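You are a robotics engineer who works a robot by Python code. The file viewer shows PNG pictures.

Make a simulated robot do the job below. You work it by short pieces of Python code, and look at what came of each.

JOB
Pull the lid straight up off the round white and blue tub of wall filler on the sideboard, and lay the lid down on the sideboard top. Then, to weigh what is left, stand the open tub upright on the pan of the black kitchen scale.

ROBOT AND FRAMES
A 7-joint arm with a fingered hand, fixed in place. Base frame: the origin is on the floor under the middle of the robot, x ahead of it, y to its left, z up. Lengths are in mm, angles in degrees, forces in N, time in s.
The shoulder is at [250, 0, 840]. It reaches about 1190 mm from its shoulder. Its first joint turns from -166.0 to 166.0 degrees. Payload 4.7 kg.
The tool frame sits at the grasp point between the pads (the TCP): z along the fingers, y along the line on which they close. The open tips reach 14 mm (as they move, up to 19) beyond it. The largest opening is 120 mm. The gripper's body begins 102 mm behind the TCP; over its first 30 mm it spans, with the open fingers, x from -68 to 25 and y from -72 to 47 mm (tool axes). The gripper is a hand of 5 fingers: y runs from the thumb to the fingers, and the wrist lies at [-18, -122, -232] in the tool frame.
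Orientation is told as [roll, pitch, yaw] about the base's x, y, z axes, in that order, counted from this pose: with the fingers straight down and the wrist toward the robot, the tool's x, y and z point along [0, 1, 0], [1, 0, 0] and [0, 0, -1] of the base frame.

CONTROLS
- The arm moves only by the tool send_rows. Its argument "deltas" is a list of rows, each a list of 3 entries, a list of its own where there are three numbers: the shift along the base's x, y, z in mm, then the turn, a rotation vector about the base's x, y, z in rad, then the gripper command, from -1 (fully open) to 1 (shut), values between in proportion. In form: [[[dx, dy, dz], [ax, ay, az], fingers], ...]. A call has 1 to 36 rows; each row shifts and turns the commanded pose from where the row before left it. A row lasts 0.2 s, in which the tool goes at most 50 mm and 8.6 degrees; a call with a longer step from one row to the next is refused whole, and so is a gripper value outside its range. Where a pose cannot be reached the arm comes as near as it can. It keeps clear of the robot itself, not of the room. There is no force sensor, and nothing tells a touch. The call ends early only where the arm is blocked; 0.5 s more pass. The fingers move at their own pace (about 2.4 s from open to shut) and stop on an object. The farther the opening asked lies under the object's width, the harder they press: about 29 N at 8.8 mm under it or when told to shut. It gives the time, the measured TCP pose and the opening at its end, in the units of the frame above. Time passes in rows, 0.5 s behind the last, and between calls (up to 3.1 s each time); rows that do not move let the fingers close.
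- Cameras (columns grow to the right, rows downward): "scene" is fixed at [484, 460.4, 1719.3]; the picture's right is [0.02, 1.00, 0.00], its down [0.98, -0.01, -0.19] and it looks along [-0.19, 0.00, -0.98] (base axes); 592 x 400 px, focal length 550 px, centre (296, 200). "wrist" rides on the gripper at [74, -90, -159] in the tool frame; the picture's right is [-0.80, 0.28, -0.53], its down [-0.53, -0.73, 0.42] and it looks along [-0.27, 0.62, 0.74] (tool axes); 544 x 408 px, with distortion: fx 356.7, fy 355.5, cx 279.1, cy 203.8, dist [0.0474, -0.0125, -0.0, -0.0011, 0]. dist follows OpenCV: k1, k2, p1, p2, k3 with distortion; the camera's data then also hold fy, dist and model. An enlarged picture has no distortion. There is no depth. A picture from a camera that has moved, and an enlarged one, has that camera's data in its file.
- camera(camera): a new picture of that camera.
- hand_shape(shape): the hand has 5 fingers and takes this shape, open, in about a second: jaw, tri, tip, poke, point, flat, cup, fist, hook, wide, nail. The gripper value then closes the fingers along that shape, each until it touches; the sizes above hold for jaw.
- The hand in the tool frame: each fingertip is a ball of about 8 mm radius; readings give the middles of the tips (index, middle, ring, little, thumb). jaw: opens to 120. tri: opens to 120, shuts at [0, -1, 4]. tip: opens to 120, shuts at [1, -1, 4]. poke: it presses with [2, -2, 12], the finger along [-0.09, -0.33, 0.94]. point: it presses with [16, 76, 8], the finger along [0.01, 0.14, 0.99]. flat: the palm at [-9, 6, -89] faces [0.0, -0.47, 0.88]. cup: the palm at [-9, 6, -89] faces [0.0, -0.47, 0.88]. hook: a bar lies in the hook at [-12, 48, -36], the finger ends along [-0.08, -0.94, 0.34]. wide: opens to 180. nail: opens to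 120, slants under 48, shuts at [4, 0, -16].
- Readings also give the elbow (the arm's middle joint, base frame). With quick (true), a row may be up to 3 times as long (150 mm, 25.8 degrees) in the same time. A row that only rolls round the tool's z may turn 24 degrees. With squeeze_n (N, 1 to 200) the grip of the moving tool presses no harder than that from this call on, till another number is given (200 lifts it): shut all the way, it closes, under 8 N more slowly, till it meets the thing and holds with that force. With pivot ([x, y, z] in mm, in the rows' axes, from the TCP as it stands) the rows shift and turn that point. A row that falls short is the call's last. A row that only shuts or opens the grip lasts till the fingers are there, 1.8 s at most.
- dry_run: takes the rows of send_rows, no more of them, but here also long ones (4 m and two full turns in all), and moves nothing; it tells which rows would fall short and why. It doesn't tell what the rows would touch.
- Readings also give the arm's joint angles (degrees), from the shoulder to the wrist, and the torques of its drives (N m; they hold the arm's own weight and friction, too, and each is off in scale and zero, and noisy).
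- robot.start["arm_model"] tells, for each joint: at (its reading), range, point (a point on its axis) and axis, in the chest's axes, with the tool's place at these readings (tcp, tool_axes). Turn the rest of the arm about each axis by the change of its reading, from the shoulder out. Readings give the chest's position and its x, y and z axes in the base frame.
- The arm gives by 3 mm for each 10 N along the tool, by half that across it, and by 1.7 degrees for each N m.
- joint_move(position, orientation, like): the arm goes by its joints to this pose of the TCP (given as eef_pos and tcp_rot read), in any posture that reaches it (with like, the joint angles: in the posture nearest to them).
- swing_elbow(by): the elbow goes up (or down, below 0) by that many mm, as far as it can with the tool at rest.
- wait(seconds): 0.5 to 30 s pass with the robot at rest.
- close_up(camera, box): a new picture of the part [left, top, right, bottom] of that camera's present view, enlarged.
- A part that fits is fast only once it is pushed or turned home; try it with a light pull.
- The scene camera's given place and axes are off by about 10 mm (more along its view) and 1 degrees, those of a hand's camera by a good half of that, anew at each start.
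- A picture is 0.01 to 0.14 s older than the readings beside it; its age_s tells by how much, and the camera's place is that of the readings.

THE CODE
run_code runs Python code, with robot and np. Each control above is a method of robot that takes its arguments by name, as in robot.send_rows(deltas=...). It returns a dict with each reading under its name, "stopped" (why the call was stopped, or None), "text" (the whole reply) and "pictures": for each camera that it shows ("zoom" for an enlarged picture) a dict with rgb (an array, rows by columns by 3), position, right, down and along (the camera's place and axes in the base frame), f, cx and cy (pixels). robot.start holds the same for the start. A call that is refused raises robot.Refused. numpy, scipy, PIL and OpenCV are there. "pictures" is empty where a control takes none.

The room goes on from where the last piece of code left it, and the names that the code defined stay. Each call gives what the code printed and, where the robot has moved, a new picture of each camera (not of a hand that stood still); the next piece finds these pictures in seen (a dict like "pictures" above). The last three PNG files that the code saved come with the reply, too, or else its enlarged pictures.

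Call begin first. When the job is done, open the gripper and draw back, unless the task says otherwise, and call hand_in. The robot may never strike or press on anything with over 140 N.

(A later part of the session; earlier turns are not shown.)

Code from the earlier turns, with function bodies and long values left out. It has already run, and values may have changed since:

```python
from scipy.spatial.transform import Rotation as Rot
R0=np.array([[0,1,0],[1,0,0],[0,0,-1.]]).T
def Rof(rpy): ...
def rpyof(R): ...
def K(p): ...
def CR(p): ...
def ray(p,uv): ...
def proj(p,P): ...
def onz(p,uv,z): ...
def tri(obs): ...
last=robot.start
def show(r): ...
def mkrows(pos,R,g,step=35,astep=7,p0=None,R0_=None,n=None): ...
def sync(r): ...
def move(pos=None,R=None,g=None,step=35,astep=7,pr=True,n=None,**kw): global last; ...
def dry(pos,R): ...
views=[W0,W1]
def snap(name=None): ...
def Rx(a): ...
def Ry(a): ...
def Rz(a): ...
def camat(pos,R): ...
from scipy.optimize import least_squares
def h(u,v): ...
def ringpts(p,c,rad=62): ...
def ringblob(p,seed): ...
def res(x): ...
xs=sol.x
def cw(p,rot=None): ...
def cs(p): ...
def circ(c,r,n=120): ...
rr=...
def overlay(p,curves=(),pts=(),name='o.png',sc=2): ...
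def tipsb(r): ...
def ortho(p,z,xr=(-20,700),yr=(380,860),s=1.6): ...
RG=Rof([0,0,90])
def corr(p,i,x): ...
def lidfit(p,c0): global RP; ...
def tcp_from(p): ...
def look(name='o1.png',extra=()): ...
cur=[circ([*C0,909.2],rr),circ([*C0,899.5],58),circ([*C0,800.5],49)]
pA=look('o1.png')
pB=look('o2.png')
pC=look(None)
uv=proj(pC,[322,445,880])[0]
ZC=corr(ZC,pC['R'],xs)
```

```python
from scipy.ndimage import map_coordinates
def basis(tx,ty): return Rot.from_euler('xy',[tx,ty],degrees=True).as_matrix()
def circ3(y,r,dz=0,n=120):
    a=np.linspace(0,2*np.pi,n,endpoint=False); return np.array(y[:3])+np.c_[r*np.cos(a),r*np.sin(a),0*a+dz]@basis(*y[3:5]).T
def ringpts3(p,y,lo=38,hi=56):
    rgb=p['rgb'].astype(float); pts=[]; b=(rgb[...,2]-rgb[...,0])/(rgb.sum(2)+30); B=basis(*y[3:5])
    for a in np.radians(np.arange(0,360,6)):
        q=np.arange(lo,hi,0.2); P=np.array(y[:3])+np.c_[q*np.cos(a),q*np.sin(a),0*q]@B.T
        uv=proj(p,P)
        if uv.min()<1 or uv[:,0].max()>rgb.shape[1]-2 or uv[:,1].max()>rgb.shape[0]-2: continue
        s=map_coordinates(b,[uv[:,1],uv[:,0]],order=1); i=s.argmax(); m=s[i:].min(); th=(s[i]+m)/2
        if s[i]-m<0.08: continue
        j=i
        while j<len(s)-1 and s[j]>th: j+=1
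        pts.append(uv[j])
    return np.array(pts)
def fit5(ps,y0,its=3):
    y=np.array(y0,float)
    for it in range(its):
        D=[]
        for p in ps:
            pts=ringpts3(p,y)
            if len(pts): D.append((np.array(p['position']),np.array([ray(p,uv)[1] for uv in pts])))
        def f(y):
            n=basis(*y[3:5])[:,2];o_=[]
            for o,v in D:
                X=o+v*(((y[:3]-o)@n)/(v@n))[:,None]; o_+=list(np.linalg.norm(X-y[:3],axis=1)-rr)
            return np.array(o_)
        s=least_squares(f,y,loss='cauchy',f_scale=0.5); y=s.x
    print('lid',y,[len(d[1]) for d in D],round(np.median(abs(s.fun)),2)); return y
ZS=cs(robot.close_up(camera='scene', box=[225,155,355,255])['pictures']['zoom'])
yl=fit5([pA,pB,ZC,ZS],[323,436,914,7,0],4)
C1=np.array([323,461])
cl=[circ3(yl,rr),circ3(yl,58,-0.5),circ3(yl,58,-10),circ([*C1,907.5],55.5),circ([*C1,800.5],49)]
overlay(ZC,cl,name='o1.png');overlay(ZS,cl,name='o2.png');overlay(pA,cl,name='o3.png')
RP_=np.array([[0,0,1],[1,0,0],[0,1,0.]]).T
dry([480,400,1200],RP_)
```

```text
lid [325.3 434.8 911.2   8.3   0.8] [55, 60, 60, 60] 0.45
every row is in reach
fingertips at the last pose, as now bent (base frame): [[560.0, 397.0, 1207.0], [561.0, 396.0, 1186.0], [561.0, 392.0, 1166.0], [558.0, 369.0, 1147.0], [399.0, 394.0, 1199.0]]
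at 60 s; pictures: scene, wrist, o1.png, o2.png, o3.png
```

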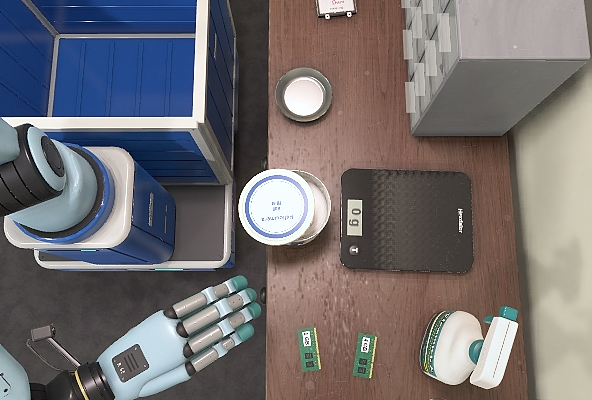

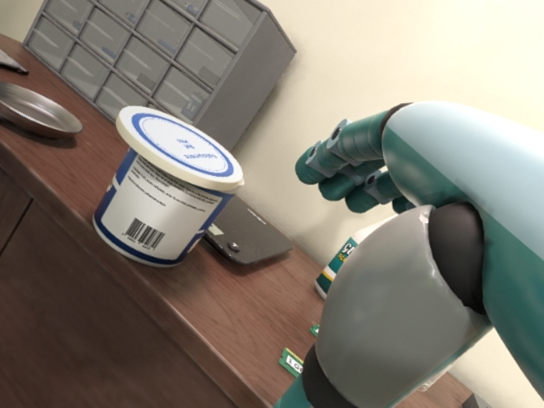

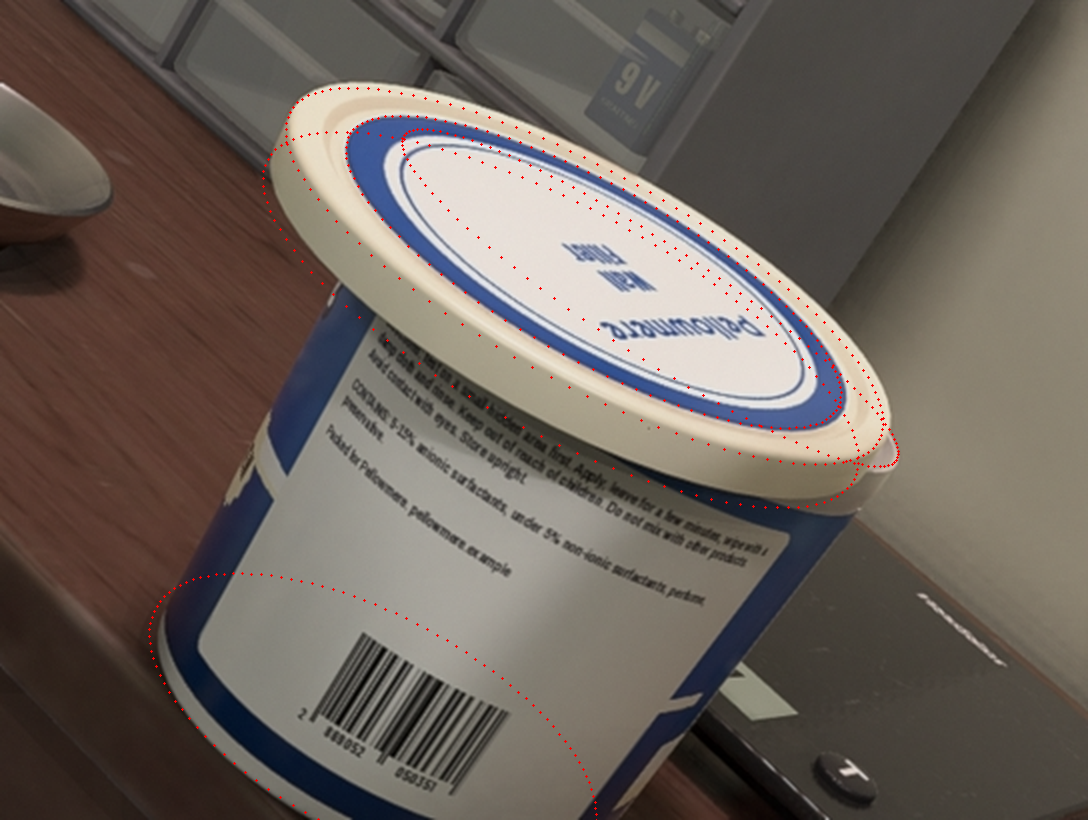

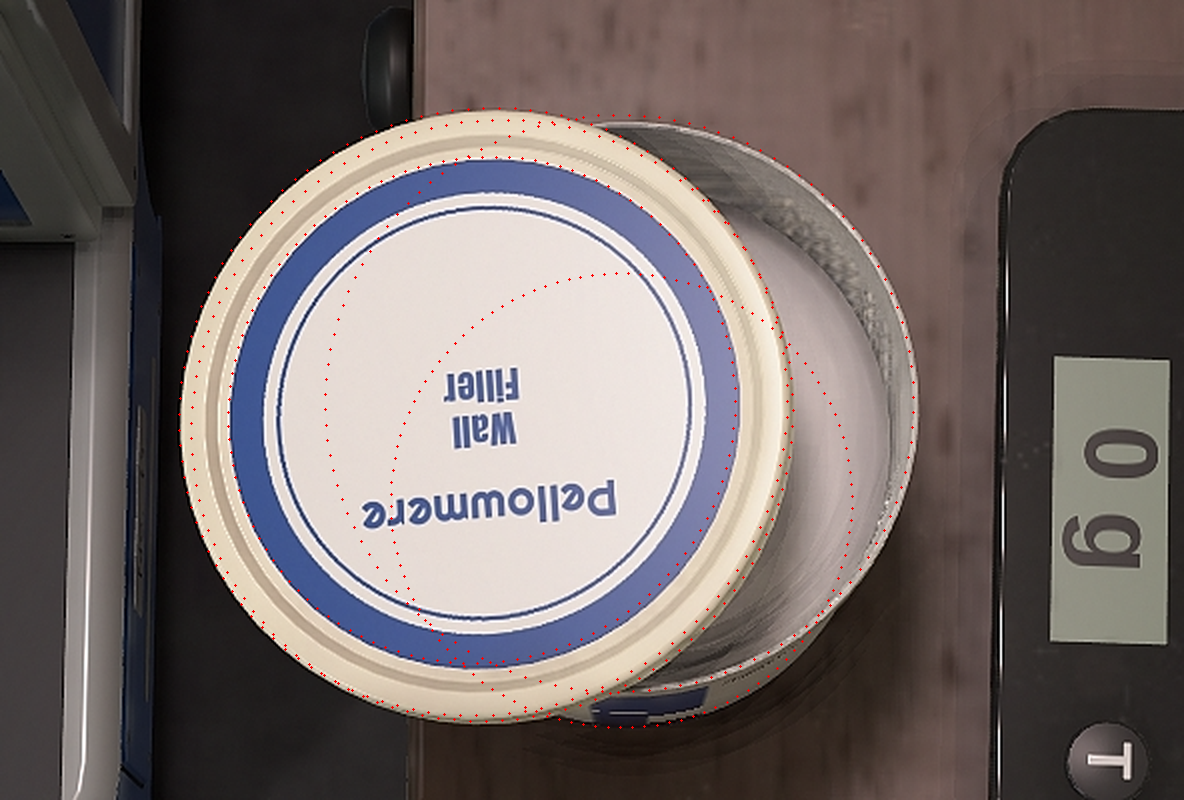

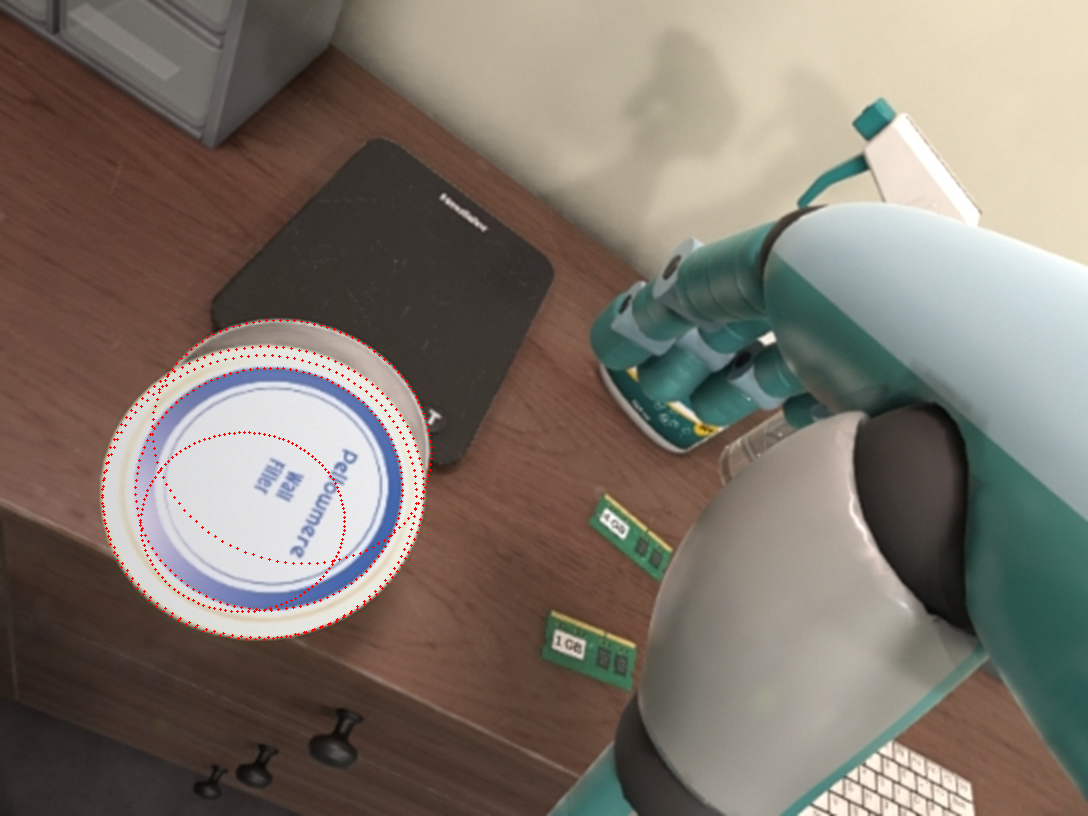

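```python
move([520,330,1100],Rz(15)@Rx(40)@RG,pr=False)
r=move([450,440,1220],RP_,g=-0.29)
Zh=cs(robot.close_up(camera='scene', box=[110,130,350,370])['pictures']['zoom'])
overlay(Zh,[],tipsb(last),name='o1.png')
```

```text
t 67.2 pos [450.0, 439.1, 1219.4] rot [89.9, -0.1, 0.1] w 114.6 stop None
  q [-69.6, -80.1, 77.9, 87.9, 104.7, -17.2, -15.4] tau [-0.86, 0.62, -16.21, -15.4, -0.91, 0.59, -0.24] elbow [179.8, -192.4, 1127.0]
  tips [[7.2, 66.5, 3.7], [-12.5, 67.0, 3.8], [-32.1, 67.0, -0.7], [-50.9, 63.4, -20.3], [0.1, -67.4, 1.9]]
at 67 s; pictures: scene, wrist, o1.png
```

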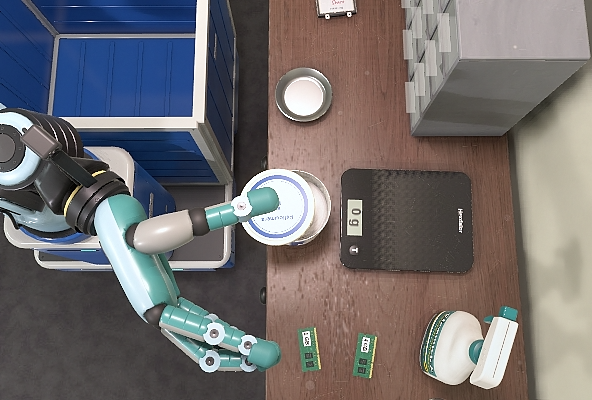

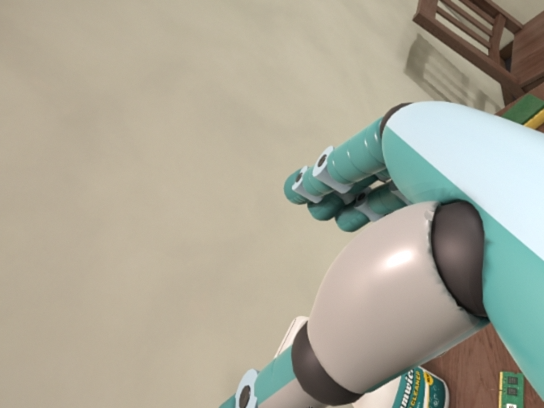

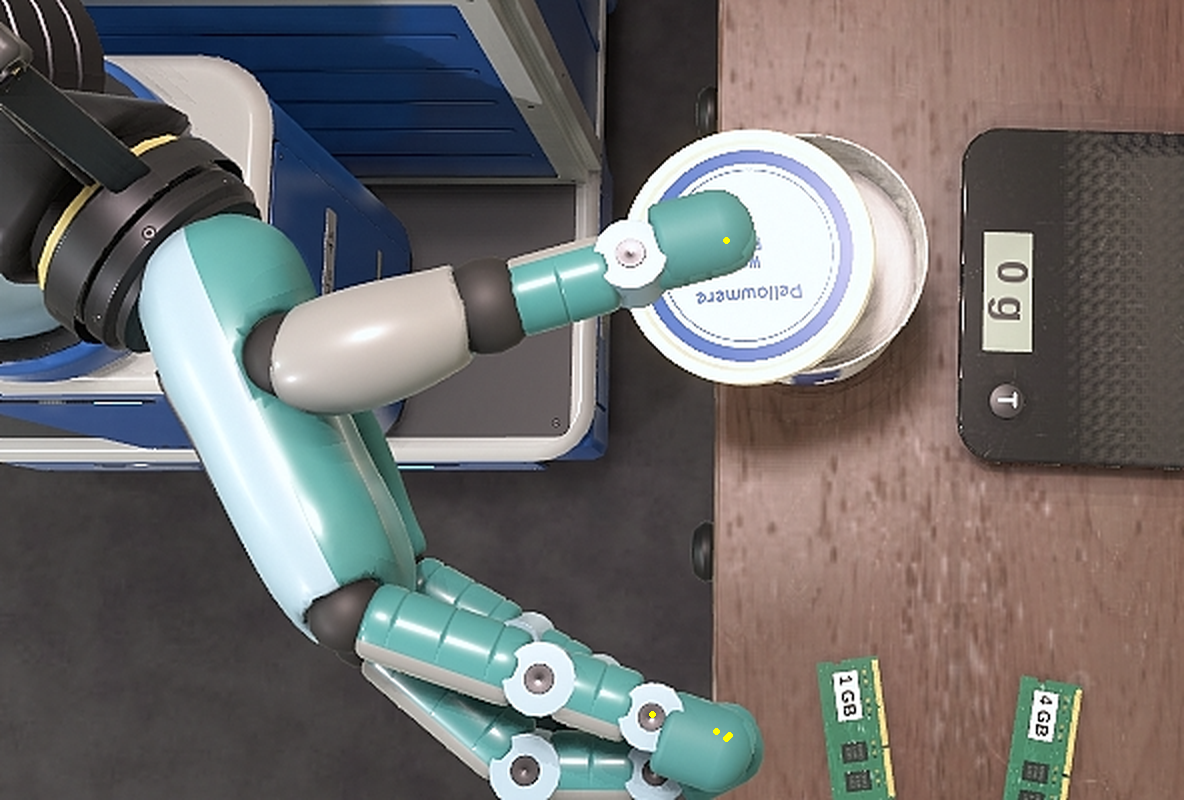

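```python
np.set_printoptions(precision=1,suppress=True,linewidth=160)
for i,v in enumerate(views):
    if i<10: continue
    t,R=tcp_from(v); p=corr(v,R,xs)
    if t[2]>935 or abs(t[0]-320)>20: continue
    print(i,t,end=' ')
    y=fit5([p],[320,460,max(909,t[2]+3),0,0],3)
    print('     in tool',R.T@(y[:3]-t))
```

```text
11 [313.7 462.  907. ] lid [319.2 460.8 909.    0.4   0.1] [38] 0.09
     in tool [-5.5 -1.3 -2. ]
12 [313.1 461.5 909. ] lid [319.  460.4 908.3   0.1  -0.1] [38] 0.08
     in tool [-5.9 -1.   0.7]
13 [313.1 462.  909.8] lid [318.9 460.5 909.8  -0.3  -0.1] [39] 0.07
     in tool [-5.8 -1.5  0. ]
14 [313.5 462.6 914.3] lid [320.9 462.6 908.    0.9  -0.3] [35] 0.05
     in tool [-7.4 -0.   6.3]
15 [313.9 461.8 909.9] lid [321.4 460.5 909.2   0.3   0.2] [38] 0.07
     in tool [-7.5 -1.3  0.8]
16 [317.4 461.9 901.2] lid [320.7 461.1 906.9   0.3  -0.1] [39] 0.09
     in tool [-3.4 -0.7 -5.7]
17 [318.8 460.4 903. ] lid [321.8 461.5 905.9   1.1  -0.3] [40] 0.1
     in tool [-3.   1.2 -2.9]
18 [318.1 459.8 905.2] lid [320.6 459.4 909.5   0.3   0.2] [39] 0.08
     in tool [-2.6 -0.4 -4.3]
19 [318.1 460.1 909.7] lid [322.3 459.6 910.    3.2   0.4] [39] 0.11
     in tool [-4.2 -0.6 -0.3]
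20 [318.1 460.8 916. ] lid [323.6 459.8 913.3   7.5   0.1] [37] 0.09
     in tool [-5.5 -1.   2.8]
21 [319.7 462.  931.5] lid [325.  449.7 926.1  19.8  -1.7] [32] 0.06
     in tool [ -5.3 -12.2   5.6]
at 67 s; pictures: none, as the robot has not moved
```

```python
B=basis(*yl[3:5]); nL=B[:,2]
RL=B@Rx(3)@Ry(-2.5)@R0
TL=yl[:3]+B@np.array([0,3.0,-2.8])
print(TL,rpyof(RL))
tipsN=np.array([[7.3,65.5,4.5],[-13.2,64.5,4.5],[-32.8,60,0],[-51,60,-18],[0.2,-65.5,3.3]])
print((TL+tipsN@RL.T-yl[:3])@B)
move([480,380,1120],RG,g=-0.55,pr=False)
dry([400,400,1060],Rz(-45)@RG)
move([400,400,1060],Rz(-45)@RG)
dry(TL+nL*70,RL); dry(TL,RL)
```

```text
[325.3 438.1 908.8] [11.3 -1.6 -0.5]
[[ 65.6  10.4  -4.1]
 [ 64.6 -10.1  -5.2]
 [ 59.9 -29.9  -1.9]
 [ 59.2 -49.   15.1]
 [-65.3   3.5  -8.9]]
every row is in reach
fingertips at the last pose, as now bent (base frame): [[450.0, 460.0, 1061.0], [464.0, 446.0, 1060.0], [479.0, 433.0, 1065.0], [490.0, 418.0, 1087.0], [344.0, 345.0, 1062.0]]
t 73.3 pos [400.3, 400.4, 1058.2] rot [0.3, -0.2, 44.9] w 139.6 stop None
  q [-75.7, -36.8, 31.9, 99.4, -22.1, 54.5, 38.8] tau [-0.75, -3.37, -15.43, -15.05, -0.7, -1.33, -0.12] elbow [219.3, -123.8, 1281.8]
  tips [[6.8, 78.3, -2.0], [-12.8, 77.7, -0.9], [-33.1, 78.8, -7.0], [-51.3, 76.2, -28.2], [-0.1, -79.0, -3.3]]
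every row is in reach
fingertips at the last pose, as now bent (base frame): [[405.0, 434.0, 982.0], [405.0, 415.0, 977.0], [405.0, 394.0, 978.0], [402.0, 372.0, 996.0], [248.0, 429.0, 977.0]]
every row is in reach
fingertips at the last pose, as now bent (base frame): [[403.0, 444.0, 913.0], [403.0, 425.0, 908.0], [404.0, 404.0, 909.0], [400.0, 382.0, 927.0], [246.0, 439.0, 908.0]]
at 73 s; pictures: scene, wrist
```

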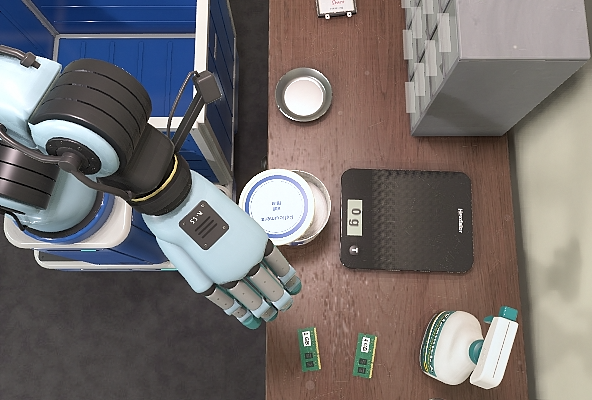

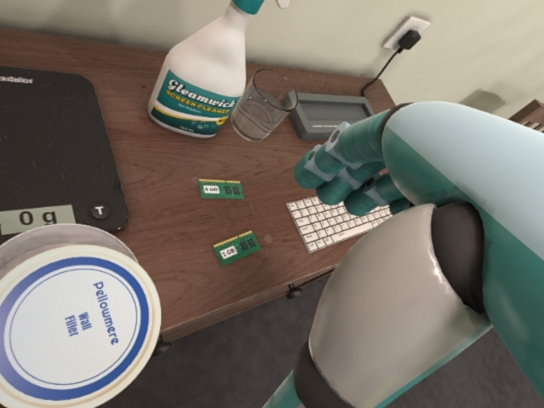

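```python
pD=look(None); fit5([pD],yl)
move(TL+nL*90,RL,pr=False); pE=look(None); fit5([pE],yl)
r=move(TL+nL*35,RL,step=15); robot.wait(seconds=0.5)
cur=cl
pF=look('o1.png'); y2=fit5([pF],yl); y3=fit5([pD,pE,pF],yl)
print('in tool',pF['R'].T@(y2[:3]-pF['t']))
```

```text
tcp [ 399.6  401.1 1058.8] [ 0.1 -0.1 45. ]
lid [324.4 435.5 910.9   9.1  -0.9] [39] 0.09
tcp [326.7 425.4 997.4] [11.2 -1.8 -0.6]
lid [325.1 435.2 911.6   7.6   0.3] [51] 0.07
t 76.7 pos [326.0, 434.4, 943.2] rot [11.3, -1.6, -0.7] w 139.6 stop None
  q [-98.2, -32.5, 43.5, 99.8, -42.8, 71.0, 117.7] tau [-0.43, -6.88, -17.32, -13.38, -1.64, 0.17, -0.12] elbow [257.0, -42.9, 1278.3]
  tips [[6.8, 78.3, -2.0], [-12.8, 77.7, -0.9], [-33.1, 78.8, -7.0], [-51.3, 76.2, -28.2], [-0.1, -79.0, -3.3]]
tcp [326.  434.1 943.1] [11.2 -1.7 -0.5]
lid [323.9 436.2 912.8   7.1   1.1] [42] 0.09
lid [324.6 435.8 911.6   6.7   0. ] [39, 51, 43] 0.27
in tool [-3.8 -3.  30. ]
at 77 s; pictures: scene, wrist, o1.png
```

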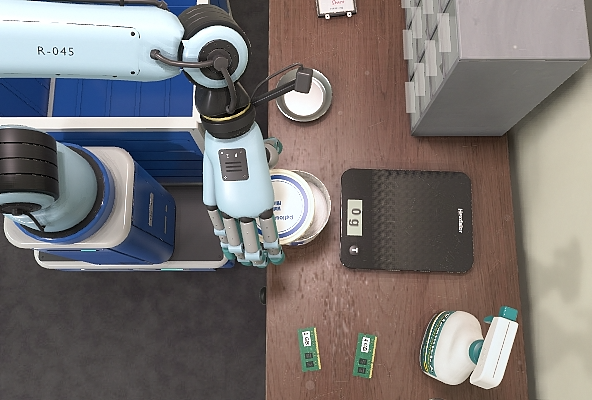

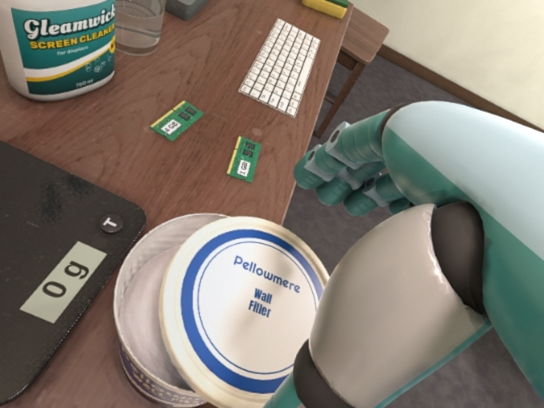

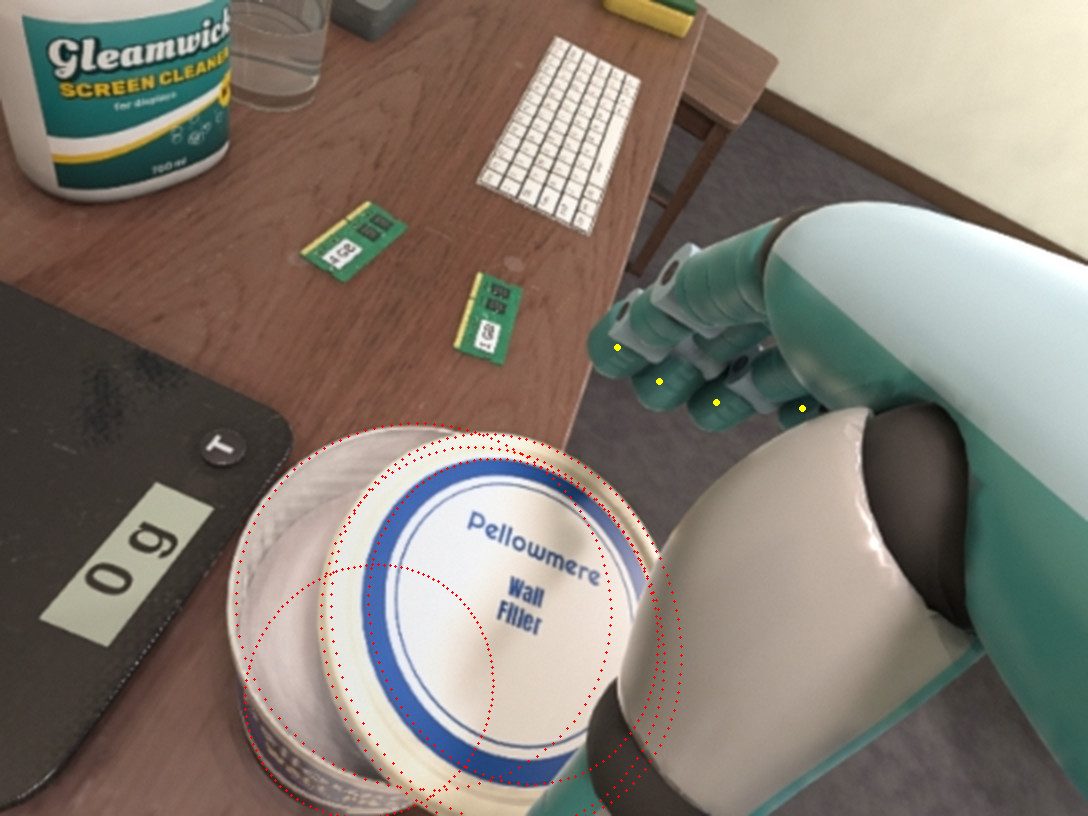

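```python
TL2=np.array([324.4,437.8,909.2])
r=move(TL2,RL,step=8)
r=move(g=-0.40,n=3,squeeze_n=4)
pG=look('o1.png'); yG=fit5([pG],yl)
print('in tool',pG['R'].T@(yG[:3]-pG['t'])); print((pG['tips']-yG[:3])@basis(*yG[3:]))
```

```text
t 78.8 pos [325.7, 437.9, 907.2] rot [11.3, -1.6, -0.7] w 139.6 stop None
  q [-98.4, -32.1, 46.1, 101.2, -43.9, 67.8, 121.0] tau [-1.64, -7.1, -17.61, -13.13, -1.58, 0.2, -0.11] elbow [249.9, -27.9, 1272.1]
  tips [[6.8, 78.3, -2.0], [-12.8, 77.7, -0.9], [-33.1, 78.8, -7.0], [-51.3, 76.2, -28.2], [-0.1, -79.0, -3.3]]
t 80.5 pos [325.8, 438.1, 907.2] rot [11.3, -1.6, -0.7] w 125.7 stop None
  q [-98.3, -32.1, 46.1, 101.2, -43.9, 67.8, 121.0] tau [-1.27, -6.77, -17.83, -13.36, -1.49, 0.28, -0.15] elbow [249.9, -27.9, 1272.1]
  tips [[7.8, 72.6, 2.2], [-12.7, 71.7, 3.6], [-32.3, 72.8, -0.8], [-51.3, 68.8, -23.9], [0.7, -72.0, 0.6]]
tcp [324.3 438.5 908. ] [11.2 -1.7 -0.5]
lid [324.  436.5 912.1   7.7   0.4] [40] 0.09
in tool [-1.2 -0.2 -4.4]
[[ 73.    9.   -3.3]
 [ 72.2 -11.3  -6. ]
 [ 73.1 -31.2  -2.7]
 [ 68.2 -51.5  19. ]
 [-71.5   2.4  -7.5]]
at 81 s; pictures: scene, wrist, o1.png
```

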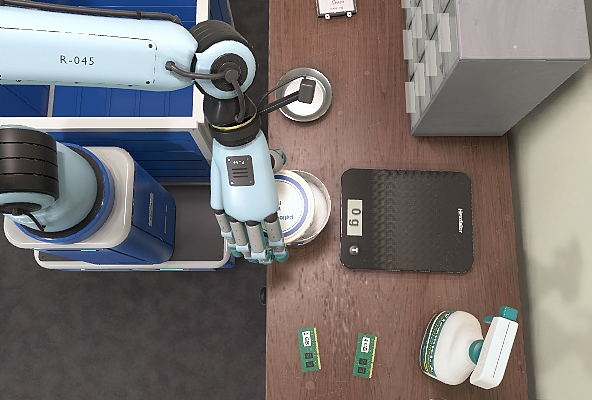

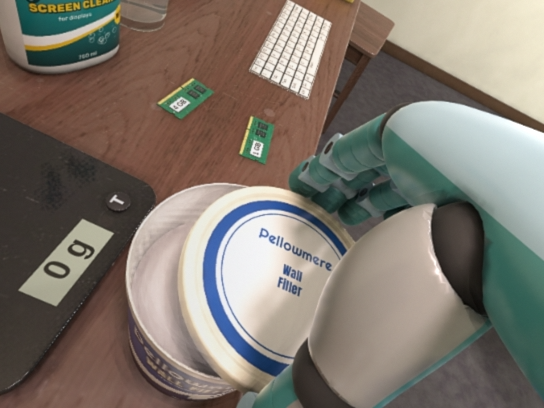

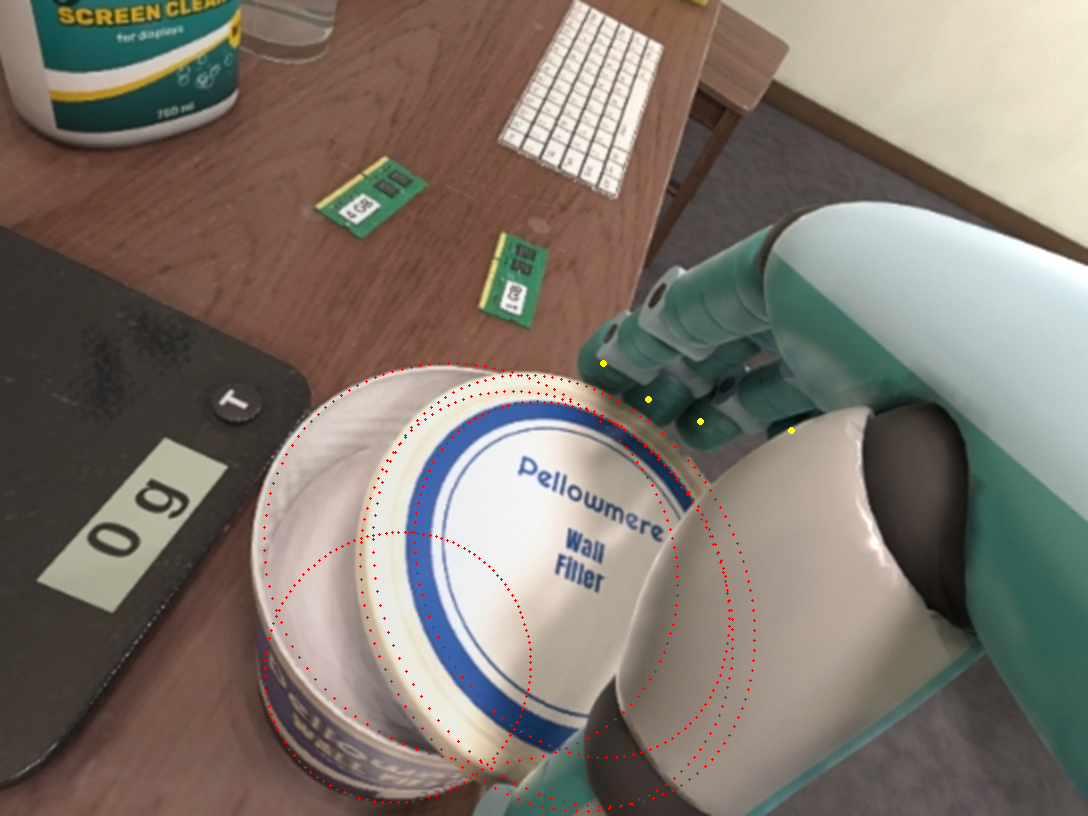

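```python
TL2=np.array([324.4,438.6,910.8])
r=move(TL2,RL,pr=False)
r=move(g=-0.33,n=2,squeeze_n=4)
r=move(g=-0.21,n=6,squeeze_n=4)
def chk(name='o1.png',y0=None):
    global ylast,rel
    p=look(None)
    if y0 is None:
        Bn=p['R']@rel[1]; n=Bn[:,2]
        y0=np.r_[p['t']+p['R']@rel[0],np.degrees(np.arcsin(-n[1])),np.degrees(np.arctan2(n[0],n[2]))]
    y=fit5([p],y0); Bq=basis(*y[3:]); rel=(p['R'].T@(y[:3]-p['t']),p['R'].T@Bq)
    print('  centre in tool',rel[0],'normal tilt in tool (deg)',np.degrees(rel[1][:2,2]),'tip heights',((p['tips']-y[:3])@Bq)[:,2],'radii',np.linalg.norm(((p['tips']-y[:3])@Bq)[:,:2],axis=1))
    if name: overlay(p,[circ3(y,rr),circ3(y,58,-9)],p['tips'],name=name)
    ylast=y; return p
p=chk('o1.png',yG)
```

```text
t 82.3 pos [325.6, 440.1, 909.5] rot [11.4, -2.0, -0.8] w 117.4 stop None
  q [-98.3, -31.9, 45.9, 100.9, -44.0, 68.1, 120.8] tau [-3.1, -6.02, -16.43, -12.33, -0.57, -0.05, -0.16] elbow [249.9, -27.9, 1272.1]
  tips [[7.2, 65.7, 4.4], [-13.5, 64.7, 5.2], [-33.0, 60.0, -0.4], [-51.3, 59.3, -18.0], [-1.1, -69.3, 3.4]]
t 83.7 pos [325.3, 440.2, 909.7] rot [11.4, -2.0, -0.7] w 115.5 stop None
  q [-98.3, -32.0, 45.9, 100.9, -44.0, 68.1, 120.8] tau [-2.27, -5.67, -15.88, -11.91, -0.58, 0.02, -0.2] elbow [249.9, -27.9, 1272.1]
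  tips [[7.2, 65.7, 4.4], [-13.5, 64.7, 5.2], [-33.0, 60.0, -0.4], [-51.3, 59.3, -18.0], [0.0, -68.0, 2.6]]
tcp [324.7 438.6 911.9] [11.3 -1.9 -0.7]
lid [322.7 435.2 912.2   7.6  -0.2] [39] 0.07
  centre in tool [-3.3 -1.9 -1. ] normal tilt in tool (deg) [3.7 1.8] tip heights [-2.6 -4.8 -0.6 15.8 -5.5] radii [68.6 67.5 68.7 78.  66.1]
at 84 s; pictures: scene, wrist, o1.png
```

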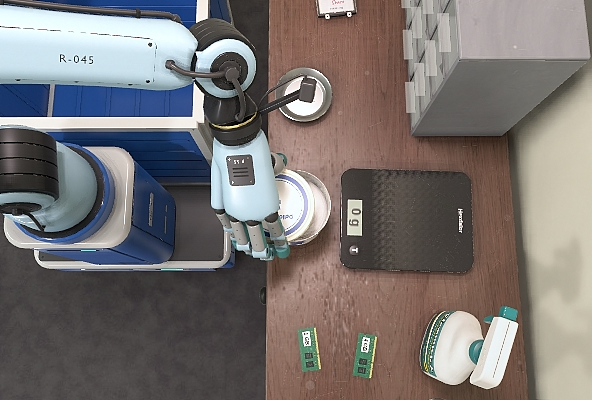

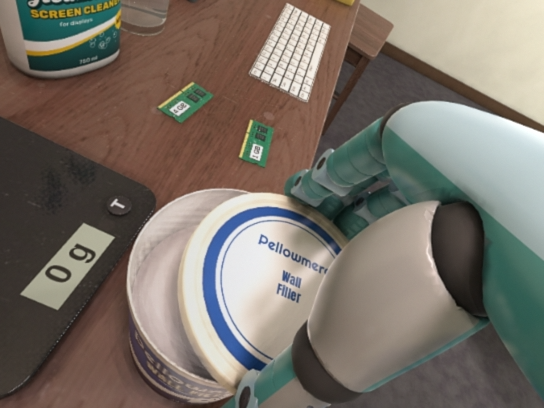

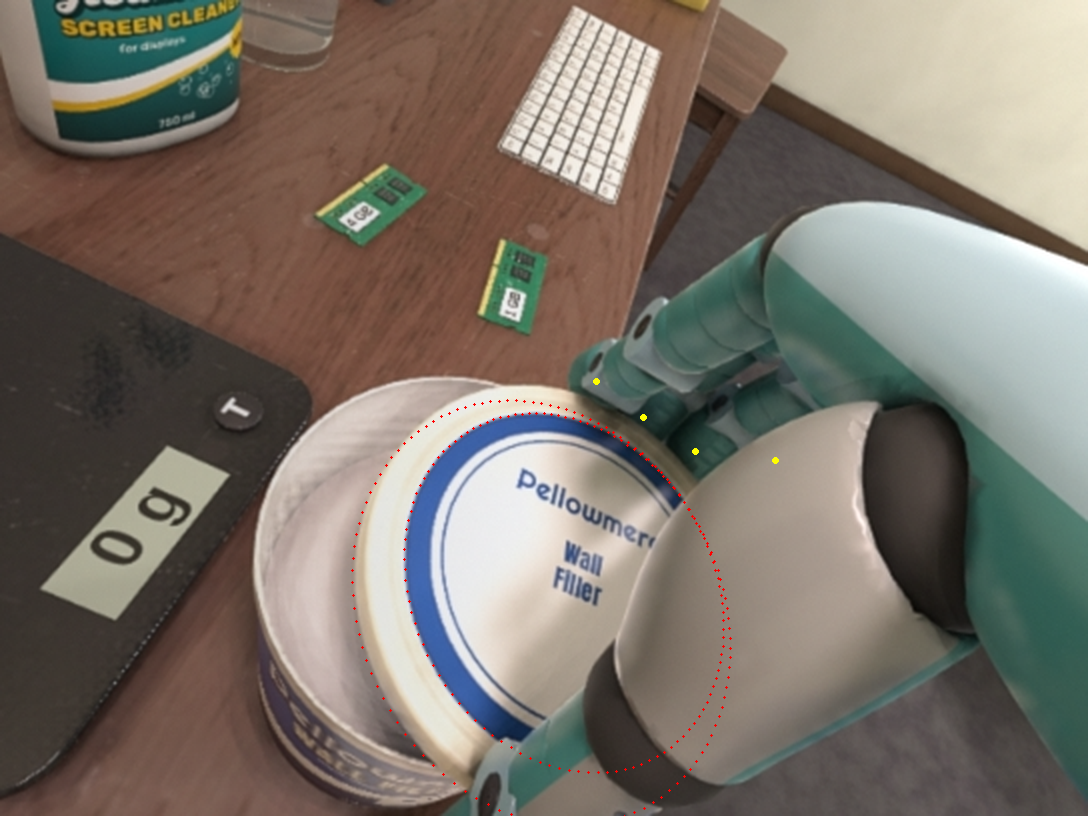

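```python
r=move(TL2+[0,0,3],RL,step=1); p=chk('o1.png')
r=move(TL2+[0,0,6],RL,step=1); p=chk('o2.png')
```

```text
t 84.7 pos [325.6, 438.7, 910.7] rot [11.3, -1.9, -0.7] w 115.5 stop None
  q [-98.3, -31.9, 45.7, 100.8, -43.8, 68.2, 120.6] tau [-0.76, -6.77, -17.76, -13.56, -1.42, 0.21, -0.13] elbow [254.6, -25.7, 1273.0]
  tips [[6.9, 65.2, 5.0], [-13.5, 64.7, 5.2], [-33.0, 60.0, -0.4], [-51.3, 59.3, -18.0], [0.0, -68.0, 2.6]]
tcp [324.8 440.2 913.3] [11.2 -1.8 -0.5]
lid [322.9 436.7 912.5   8.2   0.2] [38] 0.09
  centre in tool [-3.5 -1.9  0.1] normal tilt in tool (deg) [3.1 2. ] tip heights [-2.  -3.3  1.1 17.6 -4.7] radii [68.1 67.5 68.6 77.8 66. ]
t 85.5 pos [324.3, 438.9, 913.8] rot [11.2, -1.7, -0.6] w 114.9 stop None
  q [-98.3, -31.9, 45.6, 100.7, -43.7, 68.4, 120.3] tau [-0.77, -6.7, -18.27, -13.69, -1.47, 0.36, -0.15] elbow [256.2, -28.7, 1274.4]
  tips [[6.4, 66.1, 3.7], [-13.5, 64.7, 5.2], [-33.0, 60.0, -0.4], [-51.3, 59.3, -18.0], [1.4, -68.4, 3.0]]
tcp [325.3 438.9 914.1] [11.2 -1.6 -0.6]
lid [324.1 435.6 913.3   9.4  -0. ] [39] 0.11
  centre in tool [-3.4 -1.2  0. ] normal tilt in tool (deg) [1.8 1.7] tip heights [-1.3 -3.5  1.3 18.3 -4.8] radii [68.1 66.8 67.9 77.1 67.3]
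at 86 s; pictures: scene, wrist, o1.png, o2.png
```

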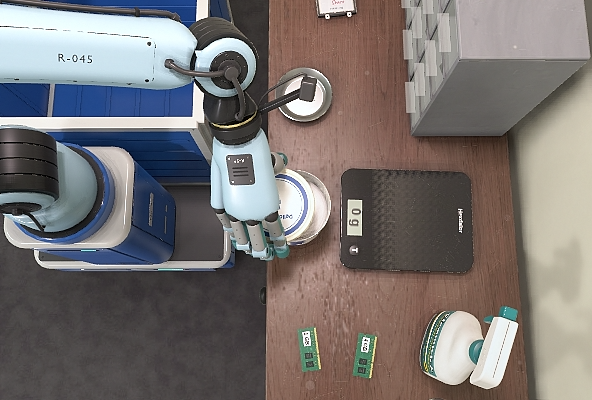

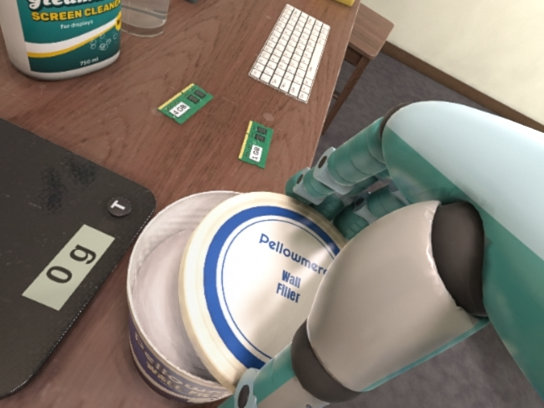

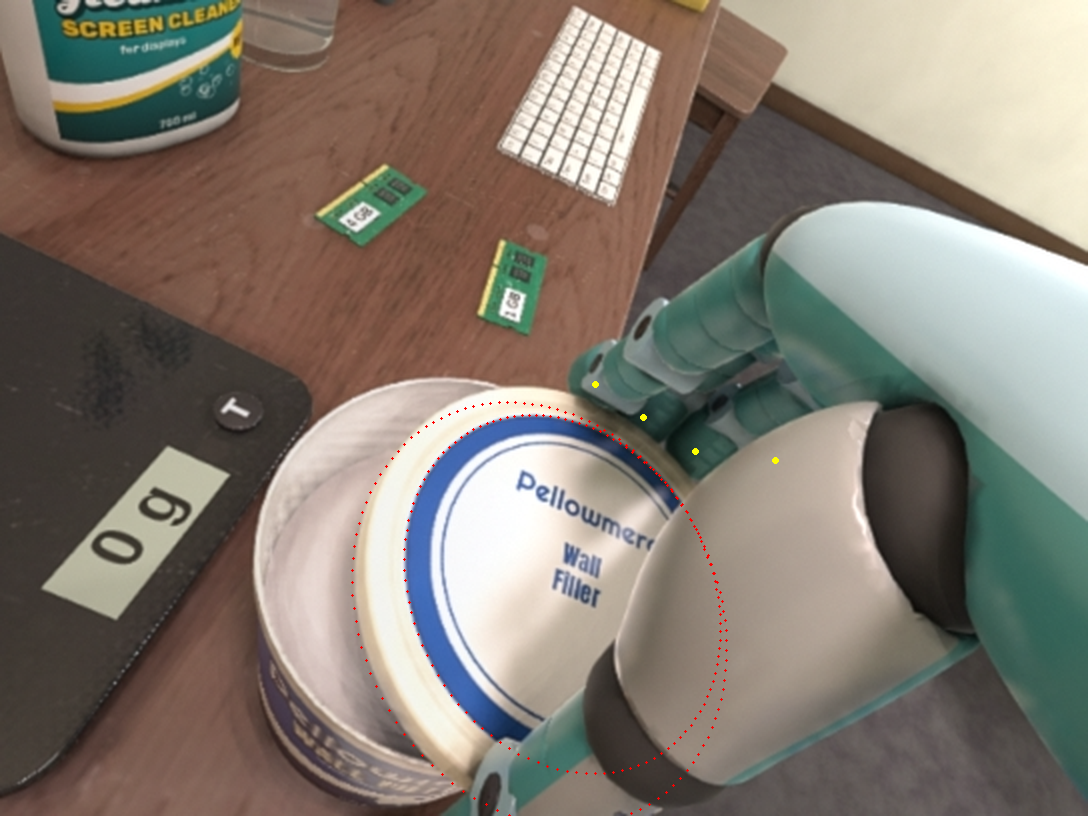

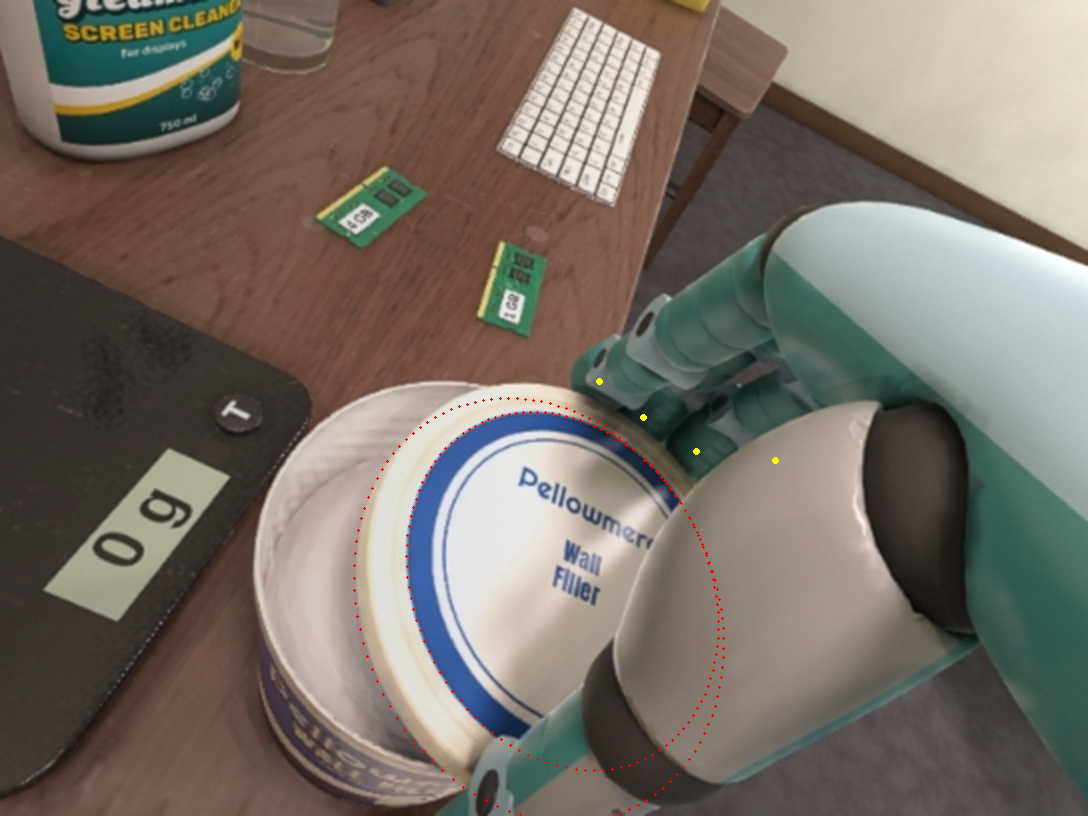

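```python
r=move(TL2+[0,0,11],RL,step=1); p=chk('o1.png')
r=robot.wait(seconds=4); last=r; show(r); p=chk('o2.png')
```

```text
t 86.8 pos [326.3, 438.9, 919.3] rot [11.2, -1.7, -0.6] w 115.5 stop None
  q [-98.3, -31.9, 45.1, 100.4, -43.5, 68.9, 119.8] tau [-0.57, -6.93, -18.02, -13.74, -1.42, 0.33, -0.16] elbow [252.7, -29.7, 1274.4]
  tips [[7.8, 66.8, 4.1], [-12.9, 65.0, 3.5], [-33.0, 60.0, -0.4], [-51.3, 59.3, -18.0], [1.1, -66.9, 2.7]]
tcp [326.2 439.7 920.7] [11.2 -1.7 -0.5]
lid [325.1 436.3 920.6   9.1   0.1] [39] 0.07
  centre in tool [-3.4 -1.1 -0.6] normal tilt in tool (deg) [2.  1.8] tip heights [-2.1 -2.3  0.7 17.6 -5.2] radii [68.9 66.8 67.9 77.  65.9]
t 90.8 pos [326.3, 438.9, 919.4] rot [11.2, -1.7, -0.6] w 118.3 stop None
  q [-98.3, -31.9, 45.1, 100.4, -43.5, 68.9, 119.8] tau [-1.1, -6.7, -17.82, -13.47, -1.55, 0.3, -0.11] elbow [252.7, -29.7, 1274.4]
  tips [[6.9, 65.1, 4.9], [-12.7, 64.4, 5.9], [-33.0, 60.0, -0.4], [-51.3, 59.3, -18.0], [-0.1, -68.3, 3.4]]
tcp [326.2 439.7 920.8] [11.2 -1.7 -0.5]
lid [323.5 435.9 920.7   7.6   1.4] [37] 0.1
  centre in tool [-3.8 -2.6 -0.6] normal tilt in tool (deg) [3.6 3.1] tip heights [-1.2 -3.5  1.3 17.6 -7.3] radii [68.8 67.8 69.1 78.  65.5]
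at 91 s; pictures: scene, wrist, o1.png, o2.png
```

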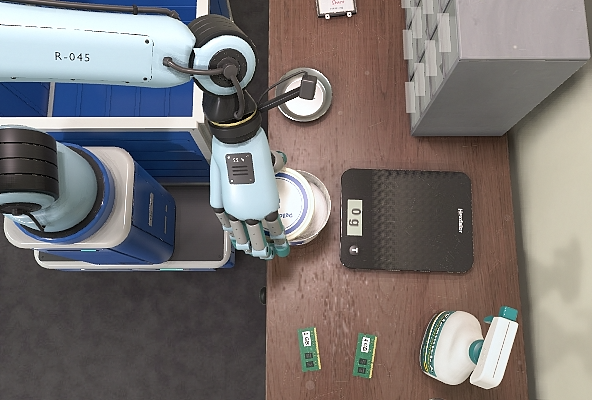

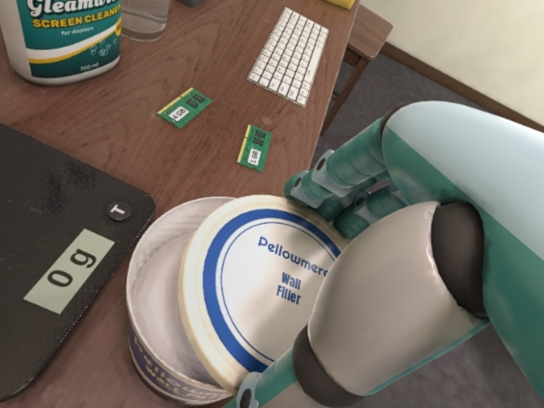

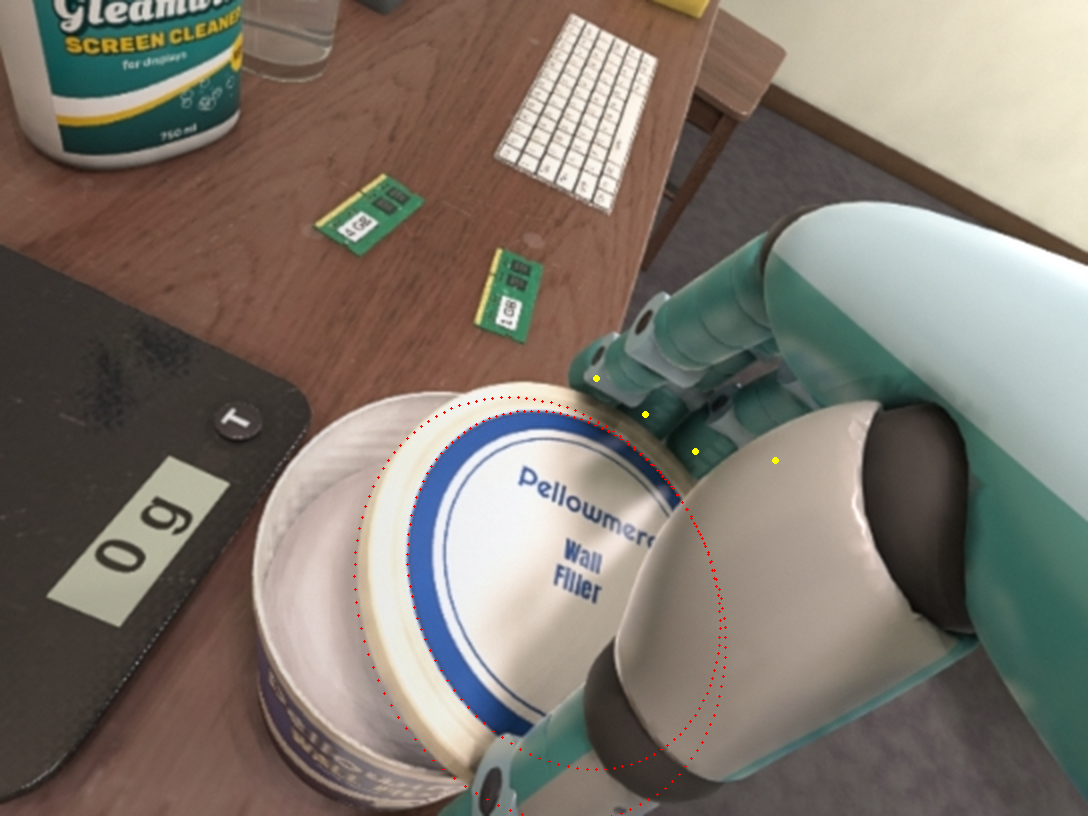

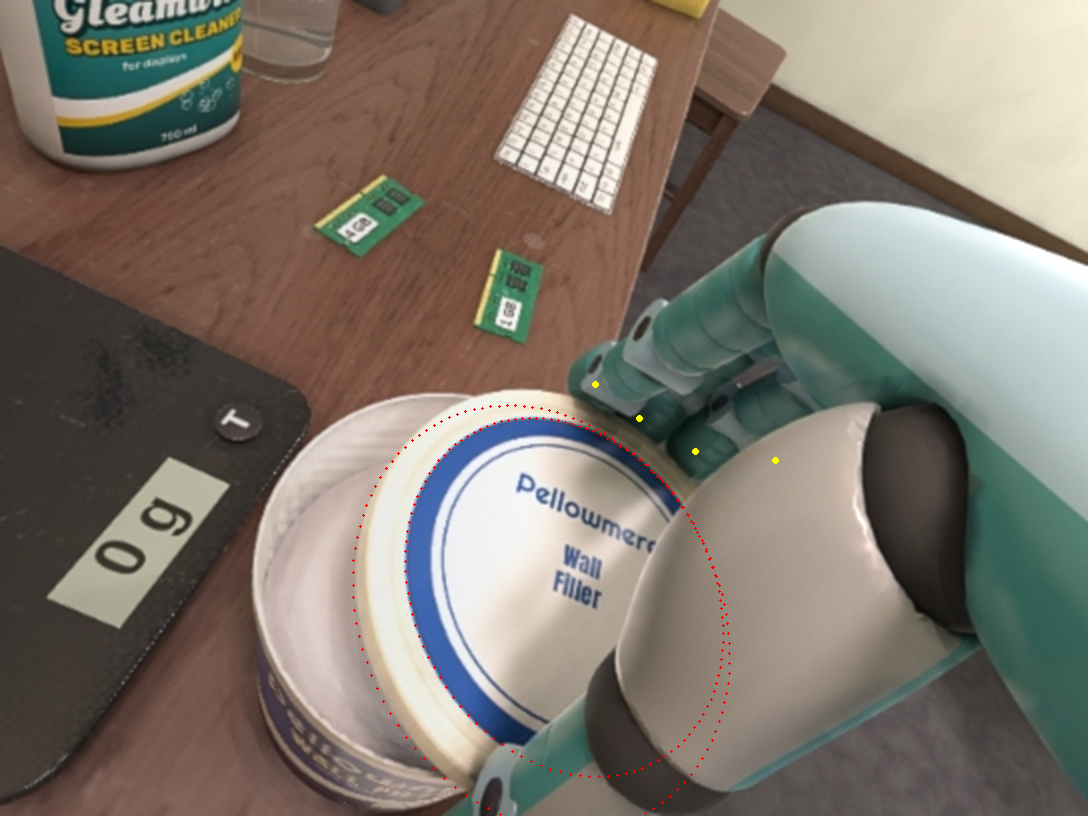

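```python
r=move(TL2+[0,2,16],RL,step=1.5,pr=False); p=chk(None)
r=move(TL2+[0,16,18],RL,step=3,pr=False); p=chk(None)
for i in range(3):
    r=robot.wait(seconds=2); last=r; print(r['time'],r['gripper_width'],r['fingertips']); p=chk('o%d.png'%i if i==2 else None)
```

```text
tcp [323.5 441.2 925.9] [11.2 -1.7 -0.5]
lid [321.1 437.5 925.5   7.8   1.3] [37] 0.07
  centre in tool [-3.7 -2.4 -0.4] normal tilt in tool (deg) [3.4 3. ] tip heights [-1.1 -3.3  1.5 18.  -7. ] radii [68.5 67.6 68.9 77.8 65.7]
tcp [324.8 454.2 928. ] [11.1 -1.6 -0.6]
lid [323.6 450.5 925.6   7.5   0.5] [39] 0.13
  centre in tool [-4.1 -1.3  1.6] normal tilt in tool (deg) [3.6 2.2] tip heights [-0.1 -2.3  2.5 18.9 -4.1] radii [67.4 66.3 67.7 76.9 67.1]
95.4 112.7 [[6.9, 65.1, 4.9], [-12.7, 64.4, 5.9], [-33.0, 60.0, -0.4], [-51.3, 59.3, -18.0], [0.9, -68.7, 2.9]]
tcp [324.9 454.4 927.9] [11.1 -1.6 -0.6]
lid [323.6 450.8 925.    6.9   0.5] [40] 0.12
  centre in tool [-4.  -1.3  2.1] normal tilt in tool (deg) [4.2 2.2] tip heights [ 0.6 -1.9  2.7 18.9 -3. ] radii [67.3 66.3 67.8 77.2 67.5]
97.4 112.7 [[6.9, 65.1, 4.9], [-12.7, 64.4, 5.9], [-33.0, 60.0, -0.4], [-51.3, 59.3, -18.0], [0.9, -68.7, 2.9]]
tcp [324.9 454.4 927.9] [11.1 -1.6 -0.6]
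lid [323.4 450.8 925.4   6.9   0.7] [40] 0.1
  centre in tool [-4.  -1.5  1.7] normal tilt in tool (deg) [4.2 2.4] tip heights [ 0.4 -2.1  2.5 18.7 -3.6] radii [67.5 66.6 68.  77.3 67.3]
99.4 111.6 [[6.9, 65.1, 4.9], [-11.8, 63.4, 3.7], [-33.0, 60.0, -0.4], [-51.3, 59.3, -18.0], [-0.1, -67.5, 2.1]]
tcp [324.9 454.4 927.9] [11.1 -1.6 -0.6]
lid [323.6 450.4 925.1   6.3   0.7] [39] 0.11
  centre in tool [-4.4 -1.3  1.9] normal tilt in tool (deg) [4.9 2.4] tip heights [ 0.8  0.3  2.5 18.4 -2.6] radii [67.4 65.1 67.6 77.  66.3]
at 99 s; pictures: scene, wrist, o2.png
```

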